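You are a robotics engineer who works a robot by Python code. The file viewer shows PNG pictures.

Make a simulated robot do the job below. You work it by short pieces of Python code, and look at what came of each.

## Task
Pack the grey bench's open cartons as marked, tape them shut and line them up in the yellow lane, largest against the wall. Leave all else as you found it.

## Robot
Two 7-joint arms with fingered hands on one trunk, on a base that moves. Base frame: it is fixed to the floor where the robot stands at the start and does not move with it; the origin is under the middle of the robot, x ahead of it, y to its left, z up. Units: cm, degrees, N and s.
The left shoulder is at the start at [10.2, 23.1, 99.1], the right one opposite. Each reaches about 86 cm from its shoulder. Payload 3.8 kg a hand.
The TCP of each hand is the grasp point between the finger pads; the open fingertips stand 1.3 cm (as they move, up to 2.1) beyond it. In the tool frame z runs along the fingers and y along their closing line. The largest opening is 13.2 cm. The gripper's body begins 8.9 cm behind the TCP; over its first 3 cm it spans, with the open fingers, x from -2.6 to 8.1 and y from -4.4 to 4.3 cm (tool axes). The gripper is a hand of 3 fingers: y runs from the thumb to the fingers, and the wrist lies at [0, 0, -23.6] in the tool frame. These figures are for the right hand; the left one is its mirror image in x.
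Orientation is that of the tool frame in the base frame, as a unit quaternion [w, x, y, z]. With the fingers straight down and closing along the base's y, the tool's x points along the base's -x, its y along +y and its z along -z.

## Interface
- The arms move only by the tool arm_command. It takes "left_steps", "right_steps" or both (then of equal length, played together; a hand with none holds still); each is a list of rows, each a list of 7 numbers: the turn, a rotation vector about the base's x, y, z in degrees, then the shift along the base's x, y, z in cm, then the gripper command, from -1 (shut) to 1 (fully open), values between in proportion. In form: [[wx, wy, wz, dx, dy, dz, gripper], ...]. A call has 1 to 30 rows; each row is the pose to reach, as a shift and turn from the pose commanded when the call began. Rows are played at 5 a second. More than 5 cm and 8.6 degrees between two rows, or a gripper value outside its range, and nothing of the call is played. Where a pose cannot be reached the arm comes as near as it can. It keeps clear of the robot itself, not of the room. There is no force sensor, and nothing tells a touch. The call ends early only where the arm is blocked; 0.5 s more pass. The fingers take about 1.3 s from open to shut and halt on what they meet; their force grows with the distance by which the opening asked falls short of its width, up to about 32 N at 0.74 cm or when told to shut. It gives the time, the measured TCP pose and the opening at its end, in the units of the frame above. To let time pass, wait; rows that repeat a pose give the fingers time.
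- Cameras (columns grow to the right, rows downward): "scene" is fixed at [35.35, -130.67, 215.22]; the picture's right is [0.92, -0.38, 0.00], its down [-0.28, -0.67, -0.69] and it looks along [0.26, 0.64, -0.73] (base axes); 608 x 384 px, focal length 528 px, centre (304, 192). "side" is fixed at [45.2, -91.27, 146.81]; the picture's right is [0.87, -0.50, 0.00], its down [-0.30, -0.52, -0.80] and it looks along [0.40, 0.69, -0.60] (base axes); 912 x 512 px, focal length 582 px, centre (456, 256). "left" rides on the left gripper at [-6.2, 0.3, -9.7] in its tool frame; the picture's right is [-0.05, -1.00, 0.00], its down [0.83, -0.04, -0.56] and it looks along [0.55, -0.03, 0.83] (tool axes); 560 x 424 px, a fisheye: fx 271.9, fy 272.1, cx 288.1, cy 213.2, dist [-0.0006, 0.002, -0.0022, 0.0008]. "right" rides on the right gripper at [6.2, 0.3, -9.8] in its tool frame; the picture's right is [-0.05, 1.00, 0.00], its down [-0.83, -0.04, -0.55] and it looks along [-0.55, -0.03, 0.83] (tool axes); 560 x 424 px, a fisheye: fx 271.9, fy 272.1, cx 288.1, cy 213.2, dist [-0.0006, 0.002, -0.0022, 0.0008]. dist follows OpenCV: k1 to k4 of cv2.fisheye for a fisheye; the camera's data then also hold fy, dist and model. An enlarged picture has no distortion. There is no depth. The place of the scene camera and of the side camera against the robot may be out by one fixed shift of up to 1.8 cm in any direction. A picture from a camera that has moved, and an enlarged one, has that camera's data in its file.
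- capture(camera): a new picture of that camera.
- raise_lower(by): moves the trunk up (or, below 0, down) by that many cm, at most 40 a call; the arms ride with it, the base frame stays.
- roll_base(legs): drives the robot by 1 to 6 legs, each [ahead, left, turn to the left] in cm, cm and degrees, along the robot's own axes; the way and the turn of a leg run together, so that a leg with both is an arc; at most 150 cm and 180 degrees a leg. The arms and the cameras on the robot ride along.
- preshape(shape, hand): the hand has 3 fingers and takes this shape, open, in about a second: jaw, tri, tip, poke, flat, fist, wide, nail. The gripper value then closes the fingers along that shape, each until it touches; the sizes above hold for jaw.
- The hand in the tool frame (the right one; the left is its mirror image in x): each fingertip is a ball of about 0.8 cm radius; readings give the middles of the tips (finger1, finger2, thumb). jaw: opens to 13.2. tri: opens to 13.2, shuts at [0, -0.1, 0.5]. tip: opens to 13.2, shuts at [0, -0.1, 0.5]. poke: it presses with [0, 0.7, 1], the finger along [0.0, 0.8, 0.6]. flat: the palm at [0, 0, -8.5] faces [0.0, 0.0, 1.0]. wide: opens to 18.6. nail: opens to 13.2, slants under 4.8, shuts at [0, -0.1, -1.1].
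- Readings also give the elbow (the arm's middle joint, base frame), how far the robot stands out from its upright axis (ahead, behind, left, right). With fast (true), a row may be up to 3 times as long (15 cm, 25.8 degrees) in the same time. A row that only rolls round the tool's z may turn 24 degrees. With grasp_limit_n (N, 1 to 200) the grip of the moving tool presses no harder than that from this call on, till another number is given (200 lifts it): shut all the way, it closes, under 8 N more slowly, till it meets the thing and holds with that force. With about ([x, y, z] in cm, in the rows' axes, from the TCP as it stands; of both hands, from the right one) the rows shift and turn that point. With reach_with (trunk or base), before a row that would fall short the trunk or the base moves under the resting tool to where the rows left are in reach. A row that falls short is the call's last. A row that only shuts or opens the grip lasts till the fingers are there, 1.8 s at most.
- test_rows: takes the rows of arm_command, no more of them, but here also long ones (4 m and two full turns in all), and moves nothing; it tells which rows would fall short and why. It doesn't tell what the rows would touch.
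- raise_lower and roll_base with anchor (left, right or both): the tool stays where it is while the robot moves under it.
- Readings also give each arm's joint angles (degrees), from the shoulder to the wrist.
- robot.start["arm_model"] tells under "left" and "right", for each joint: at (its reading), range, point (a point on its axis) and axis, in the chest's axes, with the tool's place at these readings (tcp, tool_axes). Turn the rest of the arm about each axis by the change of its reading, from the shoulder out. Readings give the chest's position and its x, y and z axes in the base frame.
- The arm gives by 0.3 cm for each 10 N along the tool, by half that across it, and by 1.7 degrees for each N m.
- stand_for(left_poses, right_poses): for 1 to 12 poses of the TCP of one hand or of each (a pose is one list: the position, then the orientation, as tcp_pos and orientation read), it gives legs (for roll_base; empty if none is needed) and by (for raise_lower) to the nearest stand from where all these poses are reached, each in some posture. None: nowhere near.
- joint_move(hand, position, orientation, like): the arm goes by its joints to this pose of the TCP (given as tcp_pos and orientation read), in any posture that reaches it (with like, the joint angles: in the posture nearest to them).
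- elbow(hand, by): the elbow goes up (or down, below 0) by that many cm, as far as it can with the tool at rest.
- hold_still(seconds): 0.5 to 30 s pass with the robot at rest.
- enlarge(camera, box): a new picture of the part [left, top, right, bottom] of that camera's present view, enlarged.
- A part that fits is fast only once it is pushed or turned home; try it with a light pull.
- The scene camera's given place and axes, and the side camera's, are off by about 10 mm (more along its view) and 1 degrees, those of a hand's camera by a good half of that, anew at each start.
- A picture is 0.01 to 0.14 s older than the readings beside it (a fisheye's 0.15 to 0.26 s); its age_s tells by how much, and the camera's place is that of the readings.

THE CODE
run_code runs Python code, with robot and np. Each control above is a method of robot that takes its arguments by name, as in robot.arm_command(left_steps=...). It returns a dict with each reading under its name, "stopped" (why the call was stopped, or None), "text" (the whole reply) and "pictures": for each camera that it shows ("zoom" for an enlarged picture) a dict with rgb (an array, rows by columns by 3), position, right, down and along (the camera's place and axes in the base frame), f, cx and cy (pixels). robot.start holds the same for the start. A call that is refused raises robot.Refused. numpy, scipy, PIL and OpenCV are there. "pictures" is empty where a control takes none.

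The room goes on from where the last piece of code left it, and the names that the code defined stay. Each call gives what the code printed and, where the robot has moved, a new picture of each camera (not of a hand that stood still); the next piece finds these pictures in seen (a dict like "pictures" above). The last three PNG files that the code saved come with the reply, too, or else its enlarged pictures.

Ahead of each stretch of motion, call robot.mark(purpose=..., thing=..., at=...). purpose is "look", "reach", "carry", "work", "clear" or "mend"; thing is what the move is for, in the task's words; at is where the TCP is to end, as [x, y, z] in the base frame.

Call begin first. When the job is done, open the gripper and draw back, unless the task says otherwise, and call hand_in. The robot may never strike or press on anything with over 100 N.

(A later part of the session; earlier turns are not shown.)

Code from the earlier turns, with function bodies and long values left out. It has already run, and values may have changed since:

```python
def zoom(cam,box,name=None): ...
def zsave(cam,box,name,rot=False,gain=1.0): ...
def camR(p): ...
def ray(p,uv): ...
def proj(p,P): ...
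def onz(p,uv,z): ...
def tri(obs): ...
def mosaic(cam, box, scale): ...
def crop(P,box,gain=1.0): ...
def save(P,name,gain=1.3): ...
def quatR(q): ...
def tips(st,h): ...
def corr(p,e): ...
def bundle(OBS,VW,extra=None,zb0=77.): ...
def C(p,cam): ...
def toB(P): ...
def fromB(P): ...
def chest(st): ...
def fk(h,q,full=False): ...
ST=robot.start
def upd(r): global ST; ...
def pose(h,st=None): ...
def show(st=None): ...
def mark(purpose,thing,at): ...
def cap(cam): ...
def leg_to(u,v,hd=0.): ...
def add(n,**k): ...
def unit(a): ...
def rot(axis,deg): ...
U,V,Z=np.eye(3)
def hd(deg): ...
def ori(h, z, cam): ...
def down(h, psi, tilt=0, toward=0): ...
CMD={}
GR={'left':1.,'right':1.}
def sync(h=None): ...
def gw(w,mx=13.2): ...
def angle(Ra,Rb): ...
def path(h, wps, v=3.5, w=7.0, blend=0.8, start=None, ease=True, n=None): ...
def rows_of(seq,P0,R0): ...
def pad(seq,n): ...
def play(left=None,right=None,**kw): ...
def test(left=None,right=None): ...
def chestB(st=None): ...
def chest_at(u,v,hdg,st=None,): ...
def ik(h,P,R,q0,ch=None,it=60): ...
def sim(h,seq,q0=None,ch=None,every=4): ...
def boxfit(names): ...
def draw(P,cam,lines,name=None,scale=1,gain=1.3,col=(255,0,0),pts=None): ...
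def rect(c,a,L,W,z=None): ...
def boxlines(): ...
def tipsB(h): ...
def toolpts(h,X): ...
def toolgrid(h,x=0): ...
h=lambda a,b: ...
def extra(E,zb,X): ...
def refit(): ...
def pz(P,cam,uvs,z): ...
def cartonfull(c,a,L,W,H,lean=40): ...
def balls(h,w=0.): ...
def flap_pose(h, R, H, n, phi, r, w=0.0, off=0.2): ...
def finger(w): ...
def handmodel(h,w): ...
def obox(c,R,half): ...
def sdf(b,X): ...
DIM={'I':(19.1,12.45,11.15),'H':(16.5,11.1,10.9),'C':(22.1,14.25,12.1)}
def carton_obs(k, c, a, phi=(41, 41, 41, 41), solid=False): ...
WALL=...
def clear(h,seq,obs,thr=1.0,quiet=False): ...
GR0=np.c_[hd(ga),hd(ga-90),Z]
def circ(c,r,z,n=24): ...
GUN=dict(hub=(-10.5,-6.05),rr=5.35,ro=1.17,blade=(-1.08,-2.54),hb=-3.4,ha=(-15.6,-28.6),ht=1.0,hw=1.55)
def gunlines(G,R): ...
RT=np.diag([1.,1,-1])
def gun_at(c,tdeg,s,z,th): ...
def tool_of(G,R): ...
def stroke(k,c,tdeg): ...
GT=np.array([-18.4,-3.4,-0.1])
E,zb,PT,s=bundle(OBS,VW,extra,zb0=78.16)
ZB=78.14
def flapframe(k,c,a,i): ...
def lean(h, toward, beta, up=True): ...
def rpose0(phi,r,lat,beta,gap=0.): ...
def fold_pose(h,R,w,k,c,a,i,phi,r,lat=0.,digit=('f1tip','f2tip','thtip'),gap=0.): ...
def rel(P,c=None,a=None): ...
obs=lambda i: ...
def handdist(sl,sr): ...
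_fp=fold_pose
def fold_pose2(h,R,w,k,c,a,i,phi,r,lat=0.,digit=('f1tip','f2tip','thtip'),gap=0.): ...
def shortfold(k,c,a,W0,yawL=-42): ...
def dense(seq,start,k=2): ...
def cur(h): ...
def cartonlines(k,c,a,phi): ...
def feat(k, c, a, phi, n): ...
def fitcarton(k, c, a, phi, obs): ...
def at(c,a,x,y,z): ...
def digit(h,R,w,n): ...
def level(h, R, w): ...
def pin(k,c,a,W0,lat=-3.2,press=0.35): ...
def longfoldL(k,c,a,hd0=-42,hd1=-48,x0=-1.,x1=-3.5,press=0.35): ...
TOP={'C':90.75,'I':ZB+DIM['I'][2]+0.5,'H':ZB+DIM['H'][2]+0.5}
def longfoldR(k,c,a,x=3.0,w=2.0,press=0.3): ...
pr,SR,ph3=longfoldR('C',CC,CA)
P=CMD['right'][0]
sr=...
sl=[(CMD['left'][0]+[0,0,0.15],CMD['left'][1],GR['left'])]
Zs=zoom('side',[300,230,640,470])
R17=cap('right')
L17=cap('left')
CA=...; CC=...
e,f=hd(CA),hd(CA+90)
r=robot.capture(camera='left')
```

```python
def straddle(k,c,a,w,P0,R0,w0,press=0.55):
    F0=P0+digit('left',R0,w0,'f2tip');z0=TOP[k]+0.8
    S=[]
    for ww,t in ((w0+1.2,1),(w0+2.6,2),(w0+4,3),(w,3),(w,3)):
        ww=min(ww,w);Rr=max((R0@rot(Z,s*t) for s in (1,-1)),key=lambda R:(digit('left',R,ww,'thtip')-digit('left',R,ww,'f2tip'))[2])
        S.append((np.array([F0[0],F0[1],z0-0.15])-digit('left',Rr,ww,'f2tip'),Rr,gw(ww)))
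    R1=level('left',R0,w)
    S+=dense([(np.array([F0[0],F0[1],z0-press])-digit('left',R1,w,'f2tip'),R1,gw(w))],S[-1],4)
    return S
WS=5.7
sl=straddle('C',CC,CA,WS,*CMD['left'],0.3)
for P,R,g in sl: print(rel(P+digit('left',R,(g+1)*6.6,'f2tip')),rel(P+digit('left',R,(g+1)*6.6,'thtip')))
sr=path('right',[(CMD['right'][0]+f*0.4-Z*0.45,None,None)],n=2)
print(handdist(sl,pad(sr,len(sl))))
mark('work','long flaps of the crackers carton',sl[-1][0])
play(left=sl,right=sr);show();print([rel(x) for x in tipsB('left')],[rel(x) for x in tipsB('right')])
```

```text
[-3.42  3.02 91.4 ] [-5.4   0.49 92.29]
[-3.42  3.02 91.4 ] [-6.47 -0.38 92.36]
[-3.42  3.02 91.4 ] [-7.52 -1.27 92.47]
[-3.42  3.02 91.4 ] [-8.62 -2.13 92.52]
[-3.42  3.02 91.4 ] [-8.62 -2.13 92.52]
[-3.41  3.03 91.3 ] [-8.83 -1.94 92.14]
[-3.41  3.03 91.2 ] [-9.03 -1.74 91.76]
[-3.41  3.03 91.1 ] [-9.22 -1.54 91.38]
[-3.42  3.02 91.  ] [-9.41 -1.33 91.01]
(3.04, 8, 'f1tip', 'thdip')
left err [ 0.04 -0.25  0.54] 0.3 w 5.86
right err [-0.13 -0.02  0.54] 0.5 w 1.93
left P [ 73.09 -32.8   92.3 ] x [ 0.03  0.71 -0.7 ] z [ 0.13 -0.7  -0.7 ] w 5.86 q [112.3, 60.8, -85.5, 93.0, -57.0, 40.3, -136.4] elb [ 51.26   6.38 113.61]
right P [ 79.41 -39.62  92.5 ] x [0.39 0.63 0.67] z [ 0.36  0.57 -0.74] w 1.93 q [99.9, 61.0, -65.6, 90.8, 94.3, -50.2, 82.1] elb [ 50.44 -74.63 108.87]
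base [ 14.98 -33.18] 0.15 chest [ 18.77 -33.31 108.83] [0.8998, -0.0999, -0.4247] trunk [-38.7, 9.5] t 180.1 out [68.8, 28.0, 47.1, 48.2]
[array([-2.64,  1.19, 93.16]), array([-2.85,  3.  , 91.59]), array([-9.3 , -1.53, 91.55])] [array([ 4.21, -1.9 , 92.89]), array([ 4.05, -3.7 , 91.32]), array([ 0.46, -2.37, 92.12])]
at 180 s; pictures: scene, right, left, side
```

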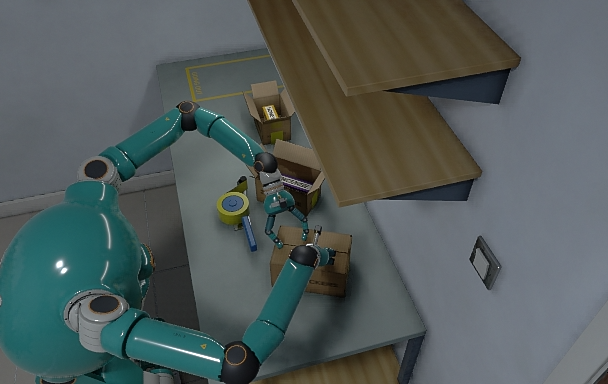

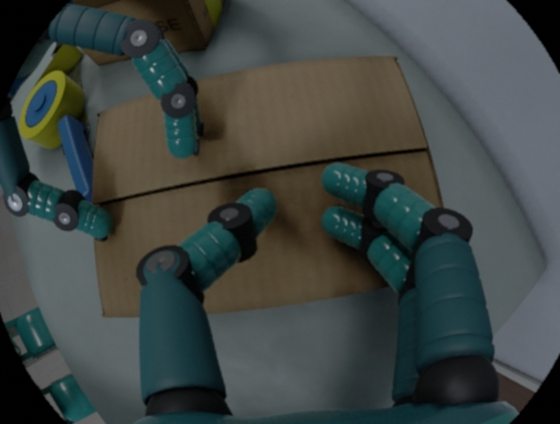

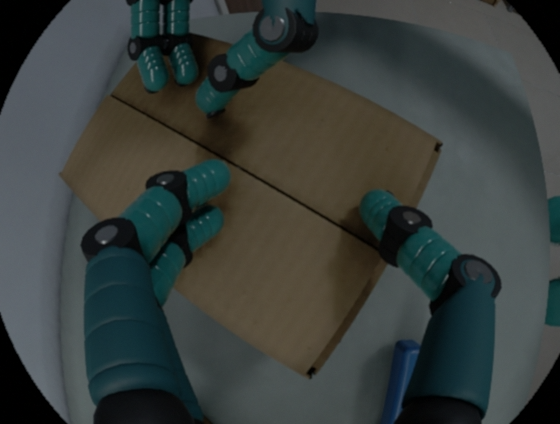

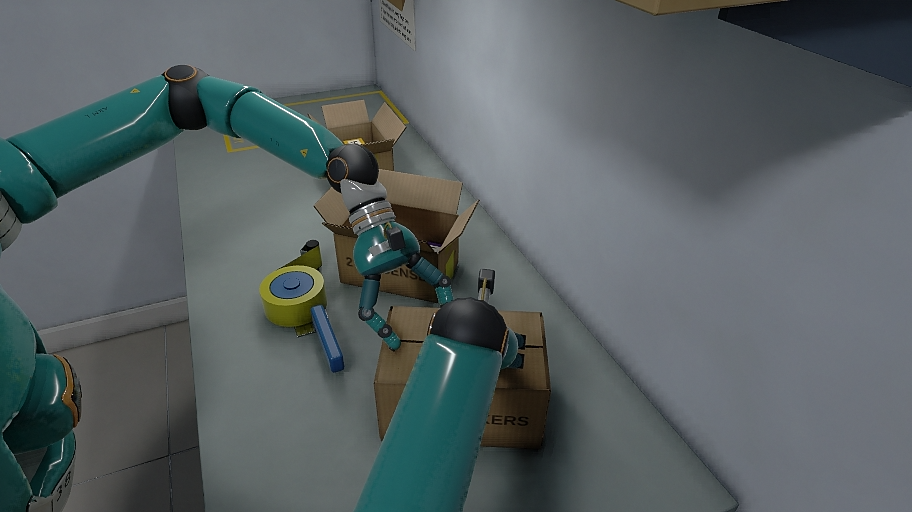

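```python
def gunmodel():
    X=[];r=[];g=GUN
    for z in (-1.4,0,1.4):
        X.append([0,0,z]);r.append(1.17);X.append([g['blade'][0]-0.3,g['blade'][1]+0.3,z*1.5]);r.append(0.4)
    for t in np.linspace(0,2*np.pi,14,endpoint=False):
        for z in (-1.4,1.4): X.append([g['hub'][0]+4.1*np.cos(t),g['hub'][1]+4.1*np.sin(t),z]);r.append(1.3)
    for a in np.linspace(-17,-27.8,7): X.append([a,-3.4,0]);r.append(1.5)
    for a,b in ((-2.5,-0.8),(-5,-1.3),(-8,-1.6),(-12,-2),(-16.8,-3),(-16.8,-6.5)): X.append([a,b,-2.3]);r.append(0.5)
    return np.array(X,float),np.array(r)
GX,GRr=gunmodel()
def gun_of(P,R): Rg=R@RT.T;return P-Rg@GT,Rg
def gunclear(seq,obs,thr=1.5):
    res={}
    for i,(P,R,g) in enumerate(seq):
        G,Rg=gun_of(P,R);X=G+GX@Rg.T
        for k,b in obs.items():
            d=sdf(b,X)-GRr;j=d.argmin()
            if k not in res or d[j]<res[k][0]: res[k]=(round(float(d[j]),2),i,int(j))
    print('gun',{k:v for k,v in res.items() if v[0]<thr})
def armballs(h,P,R,g,pts,gun=False):
    nm,X,r=handmodel(h,(g+1)*6.6);X=[P+X@R.T];r=[r];nm=list(nm)
    X+=[np.linspace(pts[1],pts[3],6),np.linspace(pts[3],pts[5],7)];r+=[np.full(6,5.3),np.linspace(5,3.8,7)];nm+=['upper']*6+['fore']*7
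    if gun: G,Rg=gun_of(P,R);X.append(G+GX@Rg.T);r.append(GRr);nm+=['gun']*len(GRr)
    return nm,np.vstack(X),np.concatenate(r)
def armdist(sl,sr,gun=False,ql=None,qr=None,ch=None):
    n=max(len(sl),len(sr));sl,sr=pad(sl,n),pad(sr,n);ql=ST['left_joint angles'] if ql is None else ql;qr=ST['right_joint angles'] if qr is None else qr;best=(99,)
    for i in range(n):
        ql,e1,_,pl_=ik('left',*sl[i][:2],ql,ch);qr,e2,_,pr_=ik('right',*sr[i][:2],qr,ch)
        if max(e1,e2)>0.3: print('short',i,round(e1,1),round(e2,1))
        n1,X1,r1=armballs('left',*sl[i],pl_);n2,X2,r2=armballs('right',*sr[i],pr_,gun)
        D=np.linalg.norm(X1[:,None]-X2[None],axis=2)-r1[:,None]-r2[None];j=np.unravel_index(D.argmin(),D.shape)
        if D[j]<best[0]: best=(round(float(D[j]),2),i,n1[j[0]],n2[j[1]])
    print('arms',best);return ql,qr
G0=toB(PT['g_rol']);G0[2]=ZB+2.85
dh=G0-toB(PT['g_hub']);print(G0,np.degrees(np.arctan2(dh[1],dh[0])),np.degrees(np.arctan2(10.5,6.05))+2)
Pg,Rg=tool_of(G0,GR0);print(Pg)
PL0,RL0=CMD['left'];A=PL0+digit('left',RL0,WS,'f2tip');Bt=PL0+digit('left',RL0,WS,'thtip');ax=unit(A-Bt)
def about(P,R,O,axis,deg): M=rot(axis,deg);return O+M@(P-O),M@R
up=[(*about(PL0,RL0,A,ax,t),GR['left']) for t in np.linspace(0,41,9)[1:]]
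print(up[-1][1][:,2],[rel(up[-1][0]+digit('left',up[-1][1],WS,n)) for n in ('f1tip','f2tip','thtip')])
P=CMD['right'][0]
sr=path('right',[(P+[0,0,2]-f*2,None,None),(at(CC,CA,-1,-15,96),down('right',75,25,60),gw(4)),([56,-43,88],down('right',92,6,20),gw(5.5)),([58.5,-28,85.2],Rg,None),(Pg+[0.1,-4.5,3.9],None,None),(Pg+[0,-0.6,3.0],None,None)],v=3,w=7)
OBc={**WALL,**carton_obs('I',(79.9,-2.9),-40),**carton_obs('C',CC,CA,None,True)}
clear('right',sr,OBc,2)
sl=[cur('left')]*3+up
ql,qr=armdist(sl,sr);print(ql,qr,len(sr));sim('left',up,every=7)
test(left=sl,right=sr);
```

```text
[65.44  5.54 80.99] 61.72820391212872 62.04986346207266
[ 62.69 -12.97  80.89]
[ 0.01 -0.07 -1.  ] [array([-2.35,  0.88, 91.17]), array([-3.42,  3.02, 91.  ]), array([-9.41, -1.33, 91.01])]
right clearance {'Cbody': (0.45, 0, 'f2tip')}
arms (0.14, 19, 'fore', 'wrist')
[ 131.38   36.45 -100.22   70.15  -62.89   74.79 -123.24] [119.86   2.21 -78.45  51.8   92.3  -86.25  72.66] 23
0 [ 73.1 -32.6  91.8] [ 116   59  -88   91  -59   44 -133] err 0.0 0.0 elb [ 52.   5. 115.] reach 47.6
7 [ 73.1 -33.   91.5] [ 131   36 -100   70  -63   75 -123] err 0.0 0.0 elb [ 54.  -8. 120.] reach 54.2
every row is in reach
left fingertips at the last pose, as now bent (base frame): [[72.5, -42.6, 91.2], [73.2, -40.2, 90.9], [65.4, -40.7, 91.2]]
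right fingertips at the last pose, as now bent (base frame): [[62.7, -19.4, 83.4], [62.5, -21.8, 83.4], [58.9, -20.3, 83.4]]
at 180 s; pictures: scene, side
```

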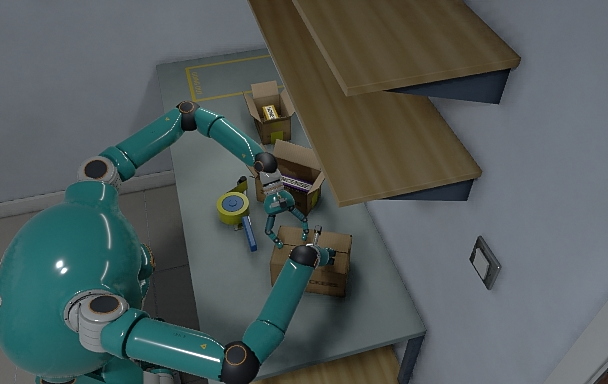

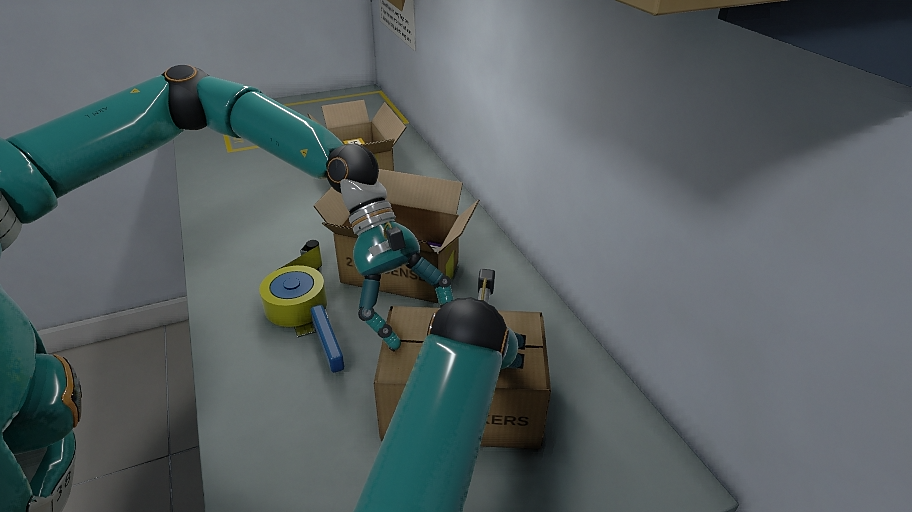

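```python
P=CMD['right'][0]
Ph=Pg+[0,-1.2,0.7]
sr=path('right',[(P+[0,0,2.5]-f*1.5,None,None),(at(CC,CA,-1,-15,96),down('right',75,25,60),gw(4)),([56,-43,87],down('right',92,6,20),gw(5.2)),([59,-31,83.8],Rg,None),([62.7,-25.5,82.8],None,None),([62.9,-20,81.7],None,None),(Ph,None,None)],v=3,w=7,blend=0.5)
OBg={'handle':obox(G0+GR0@np.array([-22.5,-3.4,0]),GR0@RT,[6.4,1.0,1.55])}
clear('right',sr,{**OBc,**OBg},2)
sl=[cur('left')]*3+up
ql,qr=armdist(sl,sr)
r=test(left=sl,right=sr)
if 'every row' in r['text']:
    mark('reach','tape gun',Pg);play(left=sl,right=sr);show();print([rel(x) for x in tipsB('left')])
    R18=cap('right');draw(R18,'right',gunlines(G0,GR0),'a.png',2,pts=tipsB('right'))
```

```text
right clearance {'Cbody': (0.61, 0, 'f2tip'), 'handle': (1.3, 18, 'f1tip')}
arms (2.51, 18, 'fore', 'wrist')
every row is in reach
left fingertips at the last pose, as now bent (base frame): [[72.5, -42.6, 91.2], [73.2, -40.2, 90.9], [65.4, -40.7, 91.2]]
right fingertips at the last pose, as now bent (base frame): [[62.6, -20.0, 81.1], [62.4, -22.4, 81.1], [58.8, -20.9, 81.1]]
left err [ 0.03 -0.28  0.65] 0.3 w 5.71
right err [-0.1  -0.15  0.  ] 0.4 w 5.17
left P [ 73.16 -33.3   92.17] x [-0.02  1.   -0.07] z [ 0.02 -0.07 -1.  ] w 5.71 q [132.6, 36.4, -100.2, 70.2, -62.6, 75.3, -122.9] elb [ 54.21  -8.64 120.08]
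right P [ 62.59 -14.32  81.59] x [-0.03  1.   -0.  ] z [ 0. -0. -1.] w 5.17 q [117.8, 3.2, -79.2, 54.5, 90.2, -85.0, 74.3] elb [ 52.22 -42.37 107.92]
base [ 14.98 -33.18] 0.15 chest [ 19.02 -33.3  108.68] [0.8973, -0.0995, -0.4301] trunk [-38.7, 9.5] t 185.1 out [64.7, 28.0, 32.2, 31.7]
[array([-2.25,  0.62, 91.75]), array([-3.22,  2.76, 91.59]), array([-9.43, -1.69, 91.65])]
at 185 s; pictures: scene, right, left, side, a.png
```

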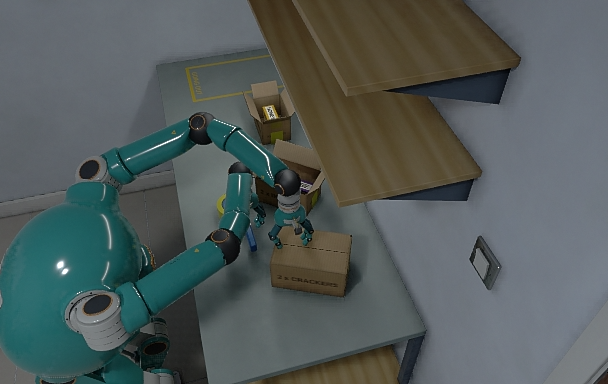

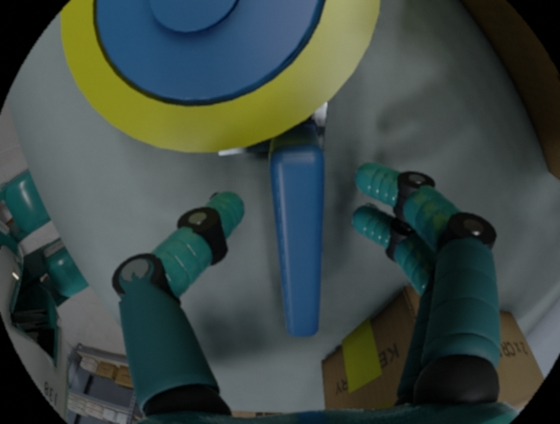

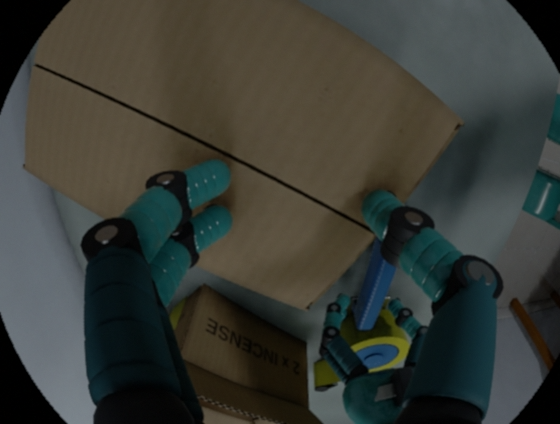

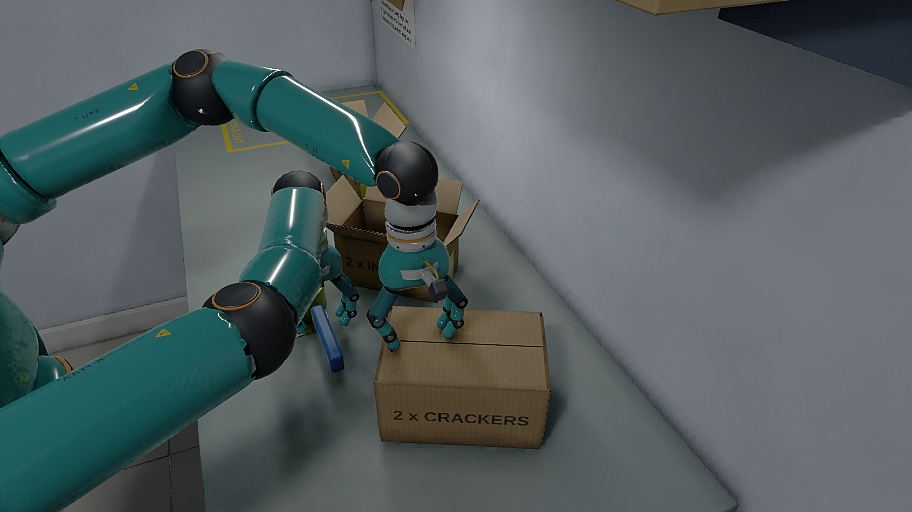

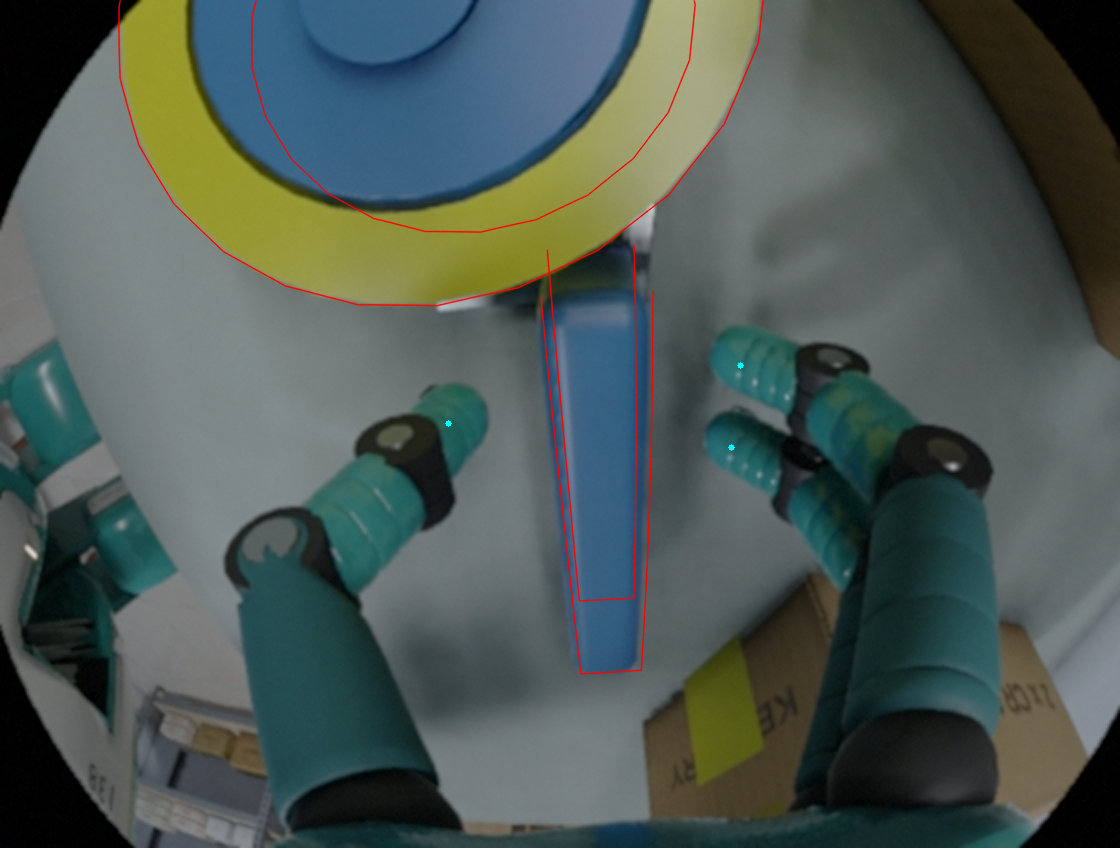

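```python
GT=np.array([-18.4,-3.4,0.0])
Pg,Rg=tool_of(G0,GR0);Pc=Pg+[0.05,0.12,0]
sr=path('right',[(Pc,None,gw(4))],v=1.2)+[(Pc,Rg,-1)]*2
play(right=sr,grasp_limit_n=200);print(ST['right_fingertips'])
GRASP0=pose('right');Rpic0=cap('right')
mark('carry','tape gun',[62.5,-18,83])
play(right=path('right',[(Pc+[0,-0.5,1.6],None,None),(Pc+[-0.3,-4,2.0],None,None)],v=1.0));print(ST['right_fingertips'])
def gunview(name='a.png',scale=2):
    G,R_=gun_of(*pose('right'));return draw(cap('right'),'right',gunlines(G,R_),name,scale)
gunview();G,R_=gun_of(*pose('right'));draw(zoom('scene',[200,160,280,270]),'scene',gunlines(G,R_),'b.png',2);
```

```text
right err [-0.02 -0.19  0.14] 0.3 w 1.74
[[1.15, 1.57, 0.51], [-1.17, 1.55, 0.49], [0.04, -1.68, 0.25]]
right err [-0.11 -0.    0.07] 0.5 w 1.75
[[1.15, 1.57, 0.51], [-1.17, 1.55, 0.49], [0.04, -1.68, 0.25]]
at 190 s; pictures: scene, right, side, a.png, b.png
```

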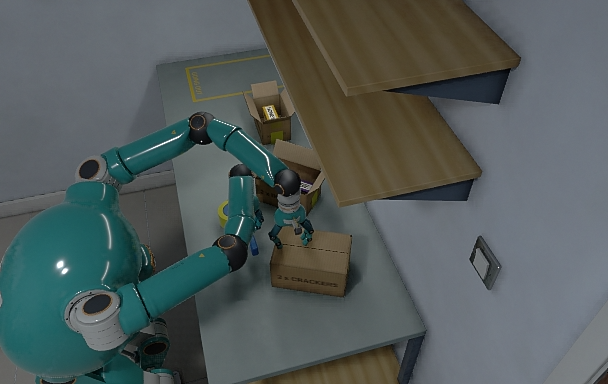

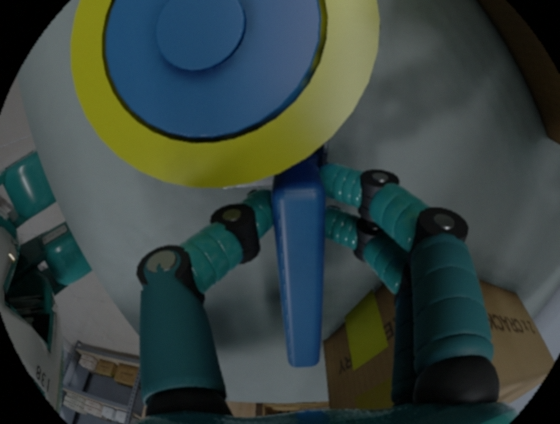

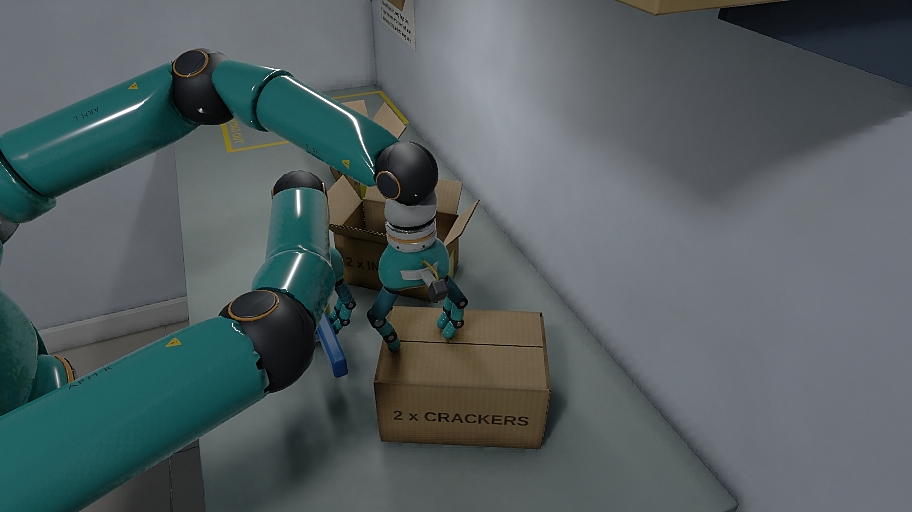

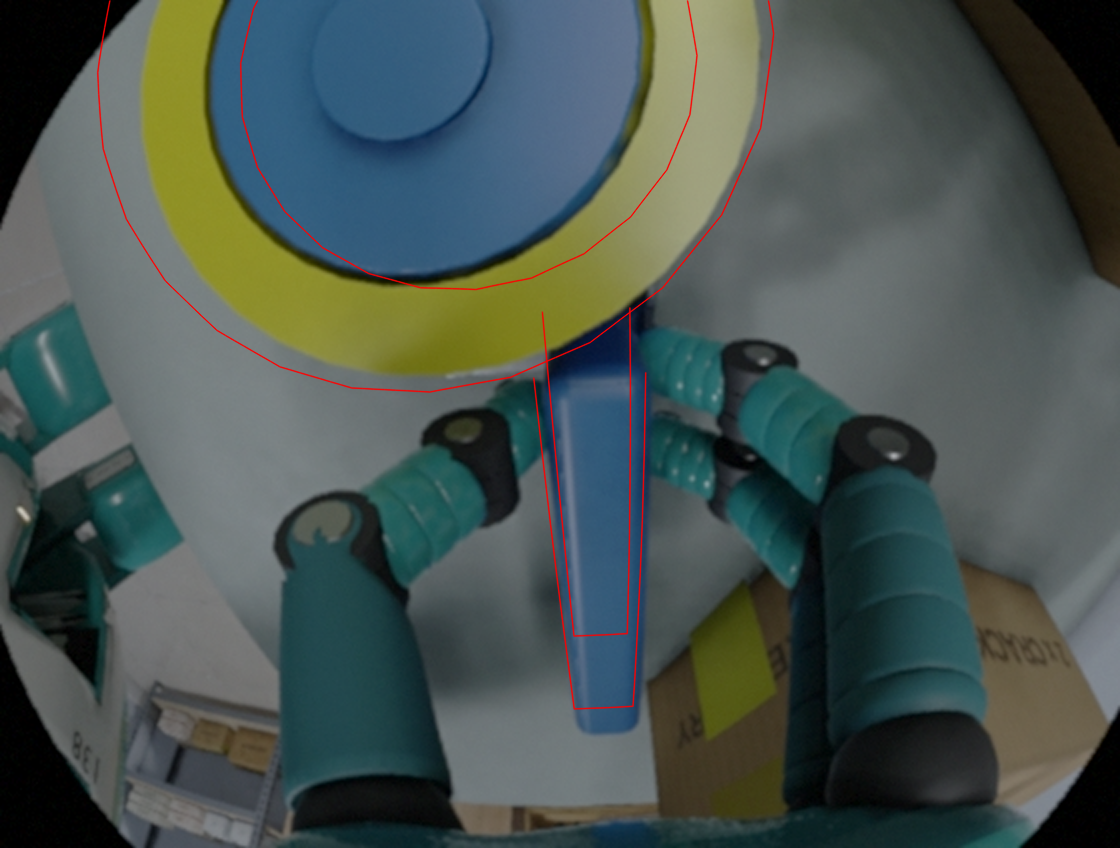

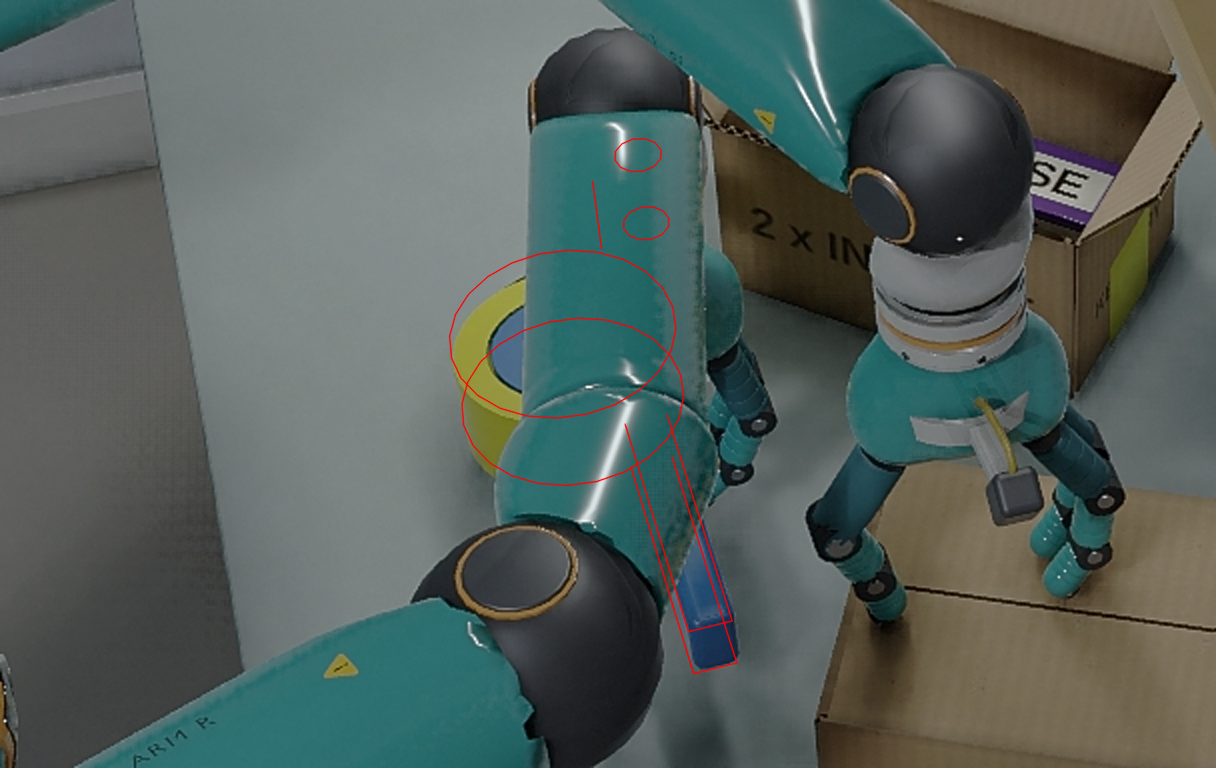

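```python
def flatgun(P,yaw,lift=0.3):
    Rg=np.c_[hd(yaw),hd(yaw-90),Z];return np.array([P[0],P[1],ZB+2.85+lift]),Rg@RT
tdeg=CA+180
wp=[flatgun((62.2,-19),92),flatgun((58.5,-28),90),flatgun((56.5,-40),100),flatgun((60,-48.5),125),flatgun((68,-52),tdeg)]
sr=path('right',[(p,r,None) for p,r in wp],v=2.6,w=6,blend=1.0)
sr=[(p,r,-1) for p,r,g in sr]
chk=lambda s:[(p,r,gw(1.75)) for p,r,g in s]
clear('right',chk(sr),OBc,2);gunclear(sr,OBc,2.5)
def standup(P0,yaw,n=13,lift=0.1):
    a=hd(yaw);b0=hd(yaw-90);S=[]
    for rho in np.linspace(0,90,n+1)[1:]:
        r=np.radians(rho);b=b0*np.cos(r)+Z*np.sin(r);c=np.cross(b,a);Rg=np.c_[a,b,c]
        hh=max(8.0*np.sin(r)+2.45*np.cos(r),4*np.sin(r)+2.85*np.cos(r))
        side=-8.0+8.0*np.cos(r)-2.45*np.sin(r)
        S.append((np.array([P0[0],P0[1],ZB+hh+lift])+b0*side*0.55,Rg@RT,-1))
    return S
su=standup(wp[-1][0],tdeg)
clear('right',chk(su),OBc,2);gunclear(su,OBc,2.5);print(su[-1][0],su[-1][1])
ql,qr=armdist([cur('left')],chk(sr+su),True)
sim('right',sr+su,every=5);r=test(right=sr+su)
```

```text
right clearance {'bench': (1.85, 20, 'f1tip')}
gun {'bench': (0.33, 20, 41)}
right clearance {}
gun {'bench': (-0.01, 0, 26)}
[ 65.52 -57.18  86.24] [[-0.9   0.    0.43]
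 [ 0.43  0.    0.9 ]
 [ 0.    1.   -0.  ]]
arms (2.68, 0, 'fore', 'wrist')
0 [ 62.4 -17.5  82.5] [117  11 -79  65  91 -85  77] err 0.0 0.0 elb [ 54. -46. 109.] reach 55.4
5 [ 58.5 -28.5  81.3] [111  31 -81  98  88 -83  89] err 0.0 0.0 elb [ 56. -58. 109.] reach 45.3
10 [ 56.9 -40.5  81.3] [107  52 -81 117  87 -81  76] err 0.0 0.0 elb [ 53. -70. 110.] reach 37.6
15 [ 61.4 -49.1  81.3] [104  65 -81 113  89 -79  32] err 0.0 0.0 elb [ 50. -76. 111.] reach 39.1
20 [ 68.  -52.   81.3] [104  63 -81  98  91 -79  -6] err 0.0 0.0 elb [ 50. -75. 110.] reach 45.1
25 [ 67.3 -53.4  84.8] [ 87  87 -70 112 104 -45 -24] err 0.0 0.0 elb [ 40. -85. 111.] reach 39.5
30 [ 66.2 -55.7  86.6] [ 43  89 -38 108 164 -29 -94] err 0.0 0.0 elb [ 32. -88. 106.] reach 41.2
33 [ 65.5 -57.2  86.2] [  24   67  -14   98  164  -45 -106] err 0.0 0.0 elb [ 27. -86.  93.] reach 45.3
every row is in reach
right fingertips at the last pose, as now bent (base frame): [[58.0, -63.0, 87.8], [60.1, -64.3, 87.8], [58.9, -63.8, 84.6]]
at 190 s; pictures: scene, side
```

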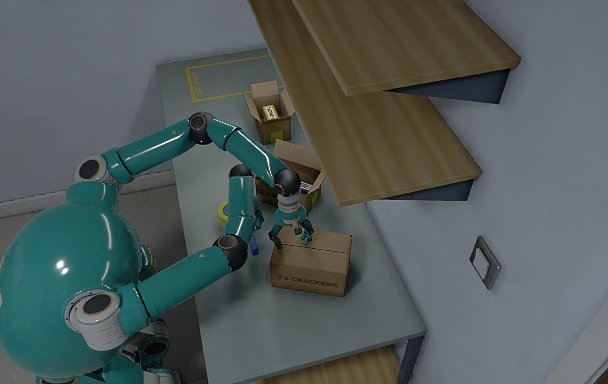

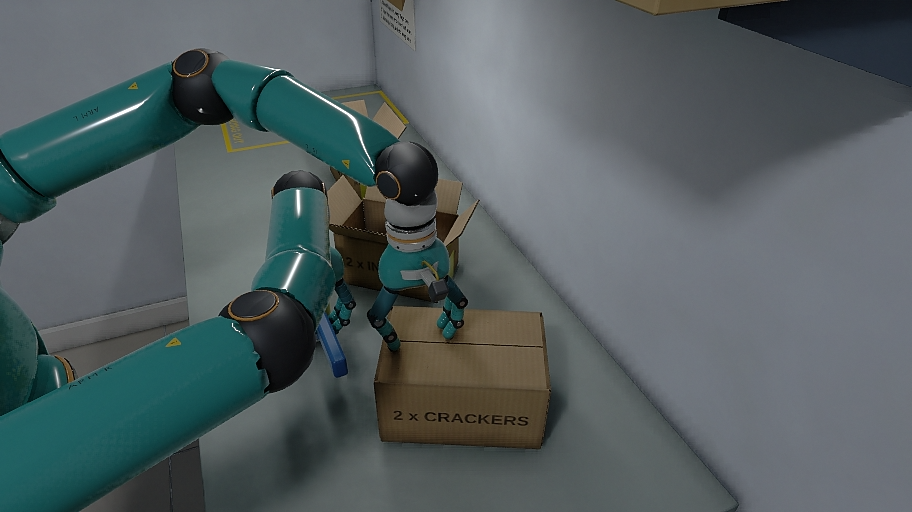

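```python
def spin(P,R,th0,th1,n):
    # turn about the roll's centre, which stays on the bench
    G,Rg=gun_of(P,R);O=G+Rg@np.array([*GUN['hub'],0])
    return [(*about(P,R,O,R[:,2],-(t-th0)),-1) for t in np.linspace(th0,th1,n+1)[1:]]
def strokeposes(k,c,tdeg):
    L,W,H=DIM[k];zr=TOP[k]
    return [(*tool_of(*gun_at(c,tdeg,s,z,th)),-1) for s,z,th in [(-L/2-4,zr-2,0),(-L/2-1.2,zr-4.5,0),(-L/2-1.2,zr+1.2,0),(0,zr+1.2,0),(L/2,zr+1.2,30),(L/2+1.2,zr,60),(L/2+1.2,zr-4.5,65),(L/2+1.2,zr-4.5,35)]]
def testlong(h,seqs):
    r=robot.test_rows(**{h+'_steps':rows_of(seqs,*CMD[h])});print(r['text'][:500].split('\n')[0]);return r
for ys,Ps in ((110,(59,-50)),(125,(61,-51)),(140,(64,-52))):
    print('---',ys)
    wp=[flatgun((62.2,-19),92),flatgun((58.5,-28),90),flatgun((56.5,-40),98),flatgun(Ps,ys)]
    sr=[(p,r,-1) for p,r,g in path('right',[(p,r,None) for p,r in wp],v=2.6,w=6,blend=1.0)]
    su=standup(wp[-1][0],ys);sp=spin(*su[-1][:2],-90,-55,3)
    st_=strokeposes('C',CC,tdeg)
    Rm=tool_of(*gun_at(CC,ys,0,0,-10))[1]
    go=path('right',[(sp[-1][0]+[3,-1,9],Rm,None),(st_[0][0]-f*10+[0,0,1],st_[0][1],None),st_[0]],start=sp[-1])
    sk=path('right',st_[1:],start=go[-1])
    al=sr+su+sp+go+sk
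    sim('right',al,every=6);gunclear(sr+su+sp+go,OBc,2)
    idx=sorted(set(np.round(np.linspace(0,len(al)-1,30)).astype(int)))
    testlong('right',[al[i] for i in idx])
```

```text
rr 3.1 6.5 elb [  4. -54.  81.] reach 24.9
33 [ 53.6 -49.5  93.3] [  -9   -3    0  144   67  -28 -112] err 3.7 7.6 elb [  5. -56.  80.] reach 24.9
34 [ 54.  -49.7  94.7] [  -7    1    0  144   63  -26 -112] err 4.2 8.7 elb [  6. -58.  79.] reach 24.9
35 [ 54.5 -49.8  96. ] [  -4    6    0  144   58  -23 -110] err 4.7 9.7 elb [  7. -61.  79.] reach 24.9
36 [ 54.9 -50.   97.4] [  -1   12    0  144   51  -21 -105] err 5.2 10.6 elb [  9. -65.  78.] reach 24.9
37 [ 55.6 -50.1  98.7] [  3  21   0 144  39 -19 -92] err 5.6 11.1 elb [ 12. -69.  79.] reach 24.9
38 [ 57.5 -50.3  99.7] [  9  40   0 144  17 -20 -59] err 4.9 9.5 elb [ 17. -78.  83.] reach 24.9
39 [ 60.7 -50.6 100.6] [ 16  54   0 144  12 -25 -40] err 3.0 5.6 elb [ 23. -83.  88.] reach 24.9
40 [ 64.  -50.9 101.4] [ 22  60   0 144  17 -31 -38] err 0.7 1.2 elb [ 26. -85.  90.] reach 24.9
42 [ 70.5 -51.4 103. ] [ 34  72  -8 129  29 -16 -39] err 0.0 0.0 elb [ 31. -87.  97.] reach 31.9
48 [ 89.8 -52.5 107.8] [103  65 -80  53  13  52  -7] err 0.0 0.0 elb [ 49. -76. 110.] reach 58.1
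54 [ 93.  -42.9 106.1] [106  51 -81  42  12  50  -8] err 0.0 0.0 elb [ 53. -69. 109.] reach 60.0
60 [ 78.4 -35.9 110.2] [102  71 -71  99  15  13 -16] err 0.0 0.0 elb [ 47. -79. 111.] reach 44.9
66 [ 60.9 -27.5 107.9] [ 94  68 -64 136  -2 -25 -38] err 0.0 0.0 elb [ 47. -79. 108.] reach 28.6
72 [ 55.4 -24.9  98.6] [ 84  58 -75 141 -25 -37 -54] err 0.0 0.0 elb [ 48. -76. 101.] reach 26.5
76 [ 60.5 -27.3 103.3] [ 85  65 -65 136 -11 -25 -35] err 0.0 0.0 elb [ 47. -78. 104.] reach 28.9
gun {'bench': (-0.01, 15, 26), 'Cbody': (1.33, 47, 0)}
right hand would fall short: row 9, 10, 11, 12, 13, 14, 15, 16, 17, 18, 24, 25, 26, 27, 28, 29, 30 (row 9: joint 4 at its end (1 is at the shoulder); short by 2.3 cm and 21.0 degrees; another posture of the arm reaches the last pose; with reach_with the robot looks for a place from which the rows are in reach)
--- 125
0 [ 62.4 -17.5  82.5] [117  11 -79  65  91 -85  77] err 0.0 0.0 elb [ 54. -46. 109.] reach 55.4
6 [ 58.  -31.2  81.3] [110  36 -81 103  88 -83  89] err 0.0 0.0 elb [ 56. -61. 109.] reach 43.2
12 [ 58.9 -45.8  81.3] [105  61 -81 117  88 -80  58] err 0.0 0.0 elb [ 51. -74. 110.] reach 37.4
18 [ 60.4 -51.4  83.4] [ 98  83 -78 133  73 -61  43] err 0.0 0.0 elb [ 42. -83. 112.] reach 30.4
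22 [ 59.  -52.4  85.9] [ 25  57   0 144  51 -70  19] err 0.3 0.6 elb [ 27. -84.  89.] reach 24.9
23 [ 58.5 -52.7  86.2] [ 16  64   0 144  48 -52  21] err 0.7 1.2 elb [ 24. -86.  93.] reach 24.9
24 [ 58.1 -53.   86.5] [  8  67   0 144  41 -38  24] err 0.7 1.3 elb [ 21. -87.  94.] reach 24.9
25 [ 57.6 -53.4  86.6] [  2  64   0 144  32 -28  26] err 0.3 0.6 elb [ 18. -87.  94.] reach 24.9
30 [ 55.3 -52.9  89.2] [ -8  51  -2 142  11  -3   6] err 0.0 0.0 elb [ 11. -83.  90.] reach 26.1
32 [ 54.8 -51.9  90.7] [ -7  51  -2 144   9  -5  -6] err 0.4 0.8 elb [ 11. -83.  90.] reach 24.9
33 [ 55.2 -52.1  92. ] [ -6  53   0 144   6  -5  -6] err 0.7 1.5 elb [ 12. -84.  90.] reach 24.9
34 [ 55.6 -52.2  93.4] [ -5  57   1 144  -8  -6   5] err 1.0 2.1 elb [ 13. -85.  92.] reach 24.9
35 [ 56.1 -52.4  94.8] [ -5  64   1 144 -44  -8  39] err 1.3 2.7 elb [ 15. -87.  95.] reach 24.9
36 [ 56.5 -52.5  96.1] [ -5  76   0 144 -66 -16  61] err 1.5 3.2 elb [ 19. -89. 100.] reach 24.9
37 [ 57.  -52.7  97.5] [ -7  91   0 144 -73 -28  69] err 1.6 3.5 elb [ 22. -90. 107.] reach 24.9
38 [ 57.8 -52.8  98.8] [-66 111  54 144 -69 -46  67] err 0.6 1.2 elb [ 28. -88. 116.] reach 24.9
42 [ 69.9 -52.9 102.6] [-57 120  61 118 -90 -31  99] err 0.0 0.0 elb [ 33. -86. 117.] reach 37.0
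47 [ 86.5 -53.  107. ] [ -66  147   76   59 -143  -50  160] err 0.7 1.2 elb [ 45. -77. 114.] reach 56.8
48 [ 89.6 -52.7 107.7] [ -66  147   80   58 -148  -47  164] err 3.1 5.2 elb [ 45. -77. 114.] reach 57.0
49 [ 91.8 -50.8 107.9] [ -66  147   82   61 -150  -42  164] err 5.0 7.9 elb [ 45. -76. 115.] reach 56.4
50 [ 93.3 -47.8 107.6] [ -66  147   84   66 -150  -36  163] err 6.7 9.5 elb [ 45. -76. 115.] reach 55.3
51 [ 94.7 -45.  107.3] [ -66  147   86   69 -150  -30  162] err 8.5 10.7 elb [ 45. -76. 115.] reach 54.4
52 [ 95.2 -44.  107.2] [ -66  147   86   71 -150  -29  161] err 9.3 11.1 elb [ 45. -76. 115.] reach 54.0
53 [ 94.4 -43.6 106.4] [ -66  147   85   72 -148  -29  159] err 8.9 10.7 elb [ 45. -76. 115.] reach 53.7
54 [ 93.  -42.9 106.1] [ -66  147   85   73 -147  -29  158] err 8.1 9.7 elb [ 45. -76. 115.] reach 53.4
55 [ 92.5 -42.7 108.5] [ -66  147   88   73 -151  -28  163] err 7.5 9.0 elb [ 45. -76. 115.] reach 53.5
56 [ 90.9 -41.9 110.2] [ -61  147   85   70 -146  -29  160] err 7.2 10.8 elb [ 45. -76. 116.] reach 54.1
57 [ 87.9 -40.4 110.4] [ -61  147   86   74 -146  -28  159] err 5.8 8.1 elb [ 45. -76. 116.] reach 53.1
58 [ 84.7 -38.9 110.4] [ -61  147   85   78 -143  -27  155] err 3.8 5.3 elb [ 45. -76. 116.] reach 51.8
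59 [ 81.6 -37.4 110.3] [ -61  147   85   84 -140  -25  151] err 1.8 2.1 elb [ 45. -76. 116.] reach 50.0
60 [ 78.4 -35.9 110.2] [ -65  147   90   89 -141  -21  145] err 0.5 0.4 elb [ 45. -76. 115.] reach 48.4
66 [ 60.9 -27.5 107.9] [-48 147  72 128 -45 -31  20] err 0.0 0.0 elb [ 44. -75. 120.] reach 32.4
68 [ 57.1 -25.7 104.8] [-66 147  87 135 -34 -31 -16] err 1.0 1.0 elb [ 45. -76. 115.] reach 29.5
69 [ 55.3 -24.9 103.1] [-66 147  84 137 -35 -33 -23] err 2.1 2.2 elb [ 45. -76. 115.] reach 28.3
70 [ 54.3 -24.4 100.3] [-66 147  80 138 -41 -34 -25] err 3.2 3.6 elb [ 45. -77. 114.] reach 27.9
71 [ 54.3 -24.4  98.1] [-66 147  76 137 -46 -35 -22] err 4.0 4.4 elb [ 45. -77. 114.] reach 28.2
72 [ 55.4 -24.9  98.6] [-66 147  77 136 -47 -34 -15] err 3.4 3.8 elb [ 45. -77. 114.] reach 28.9
73 [ 57.  -25.7 100.1] [-66 147  79 134 -46 -33  -7] err 2.5 2.6 elb [ 45. -77. 114.] reach 29.9
74 [ 58.5 -26.4 101.5] [-66 147  80 131 -46 -31   1] err 1.6 1.6 elb [ 45. -77. 114.] reach 31.0
75 [ 60.  -27.1 102.8] [-66 147  82 129 -47 -30  10] err 0.8 0.7 elb [ 45. -76. 115.] reach 32.1
76 [ 60.5 -27.3 103.3] [-66 147  83 128 -47 -29  13] err 0.5 0.5 elb [ 45. -76. 115.] reach 32.6
gun {'bench': (-0.01, 16, 26), 'Cbody': (1.84, 47, 0)}
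right hand would fall short: row 10, 11, 12, 13, 14, 15, 16, 17, 24, 25, 26, 27, 28, 29, 30 (row 10: joint 4 at its end (1 is at the shoulder); short by 1.8 cm and 20.0 degrees; another posture of the arm reaches the last pose; with reach_with the robot looks for a place from which the rows are in reach)
--- 140
0 [ 62.4 -17.5  82.5] [117  11 -79  65  91 -85  77] err 0.0 0.0 elb [ 54. -46. 109.] reach 55.4
6 [ 57.9 -31.7  81.3] [110  37 -81 104  88 -83  89] err 0.0 0.0 elb [ 55. -61. 109.] reach 42.9
12 [ 59.5 -44.7  81.3] [106  59 -81 115  88 -80  55] err 0.0 0.0 elb [ 51. -73. 110.] reach 38.3
18 [ 63.9 -52.1  81.6] [101  72 -79 114  88 -72  15] err 0.0 0.0 elb [ 47. -79. 111.] reach 39.0
24 [ 62.4 -53.9  85.9] [ 81 101 -75 132  75 -18  12] err 0.0 0.0 elb [ 33. -88. 114.] reach 30.6
30 [ 60.3 -56.4  86.2] [ 35  94 -56 120  62  41   1] err 0.0 0.0 elb [ 29. -89. 107.] reach 36.0
36 [ 59.1 -54.9  93.4] [ 31 105 -47 132  73  40 -53] err 0.0 0.0 elb [ 28. -89. 113.] reach 30.6
42 [ 66.7 -55.  101. ] [ 42 103 -37 122  58  28 -54] err 0.0 0.0 elb [ 29. -88. 113.] reach 35.2
48 [ 86.5 -53.3 106.8] [ 93  72 -66  67   5  46  -4] err 0.0 0.0 elb [ 46. -80. 109.] reach 55.0
54 [ 94.4 -43.6 106.4] [105  45 -70  30  -1  56  -3] err 0.0 0.0 elb [ 54. -66. 108.] reach 61.4
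60 [ 81.6 -37.4 110.3] [100  68 -67  90   1  20   0] err 0.0 0.0 elb [ 48. -78. 110.] reach 48.1
66 [ 63.1 -28.6 109.2] [101  72 -71 133 -10 -20 -18] err 0.0 0.0 elb [ 47. -79. 111.] reach 30.3
72 [ 54.3 -24.4  98.1] [ 95  58 -89 142 -34 -45 -47] err 0.0 0.0 elb [ 50. -74. 105.] reach 26.0
77 [ 60.5 -27.3 103.3] [ 94  67 -75 136 -23 -27 -20] err 0.0 0.0 elb [ 48. -78. 107.] reach 28.8
gun {'bench': (-0.01, 18, 26)}
right hand would fall short: row 24, 25, 26, 27, 28, 29, 30 (row 24: the arm would meet the other arm; short by 0.7 cm and 0.0 degrees; another posture of the arm reaches the last pose; with reach_with the robot looks for a place from which the rows are in reach)
at 190 s; pictures: scene, side
```

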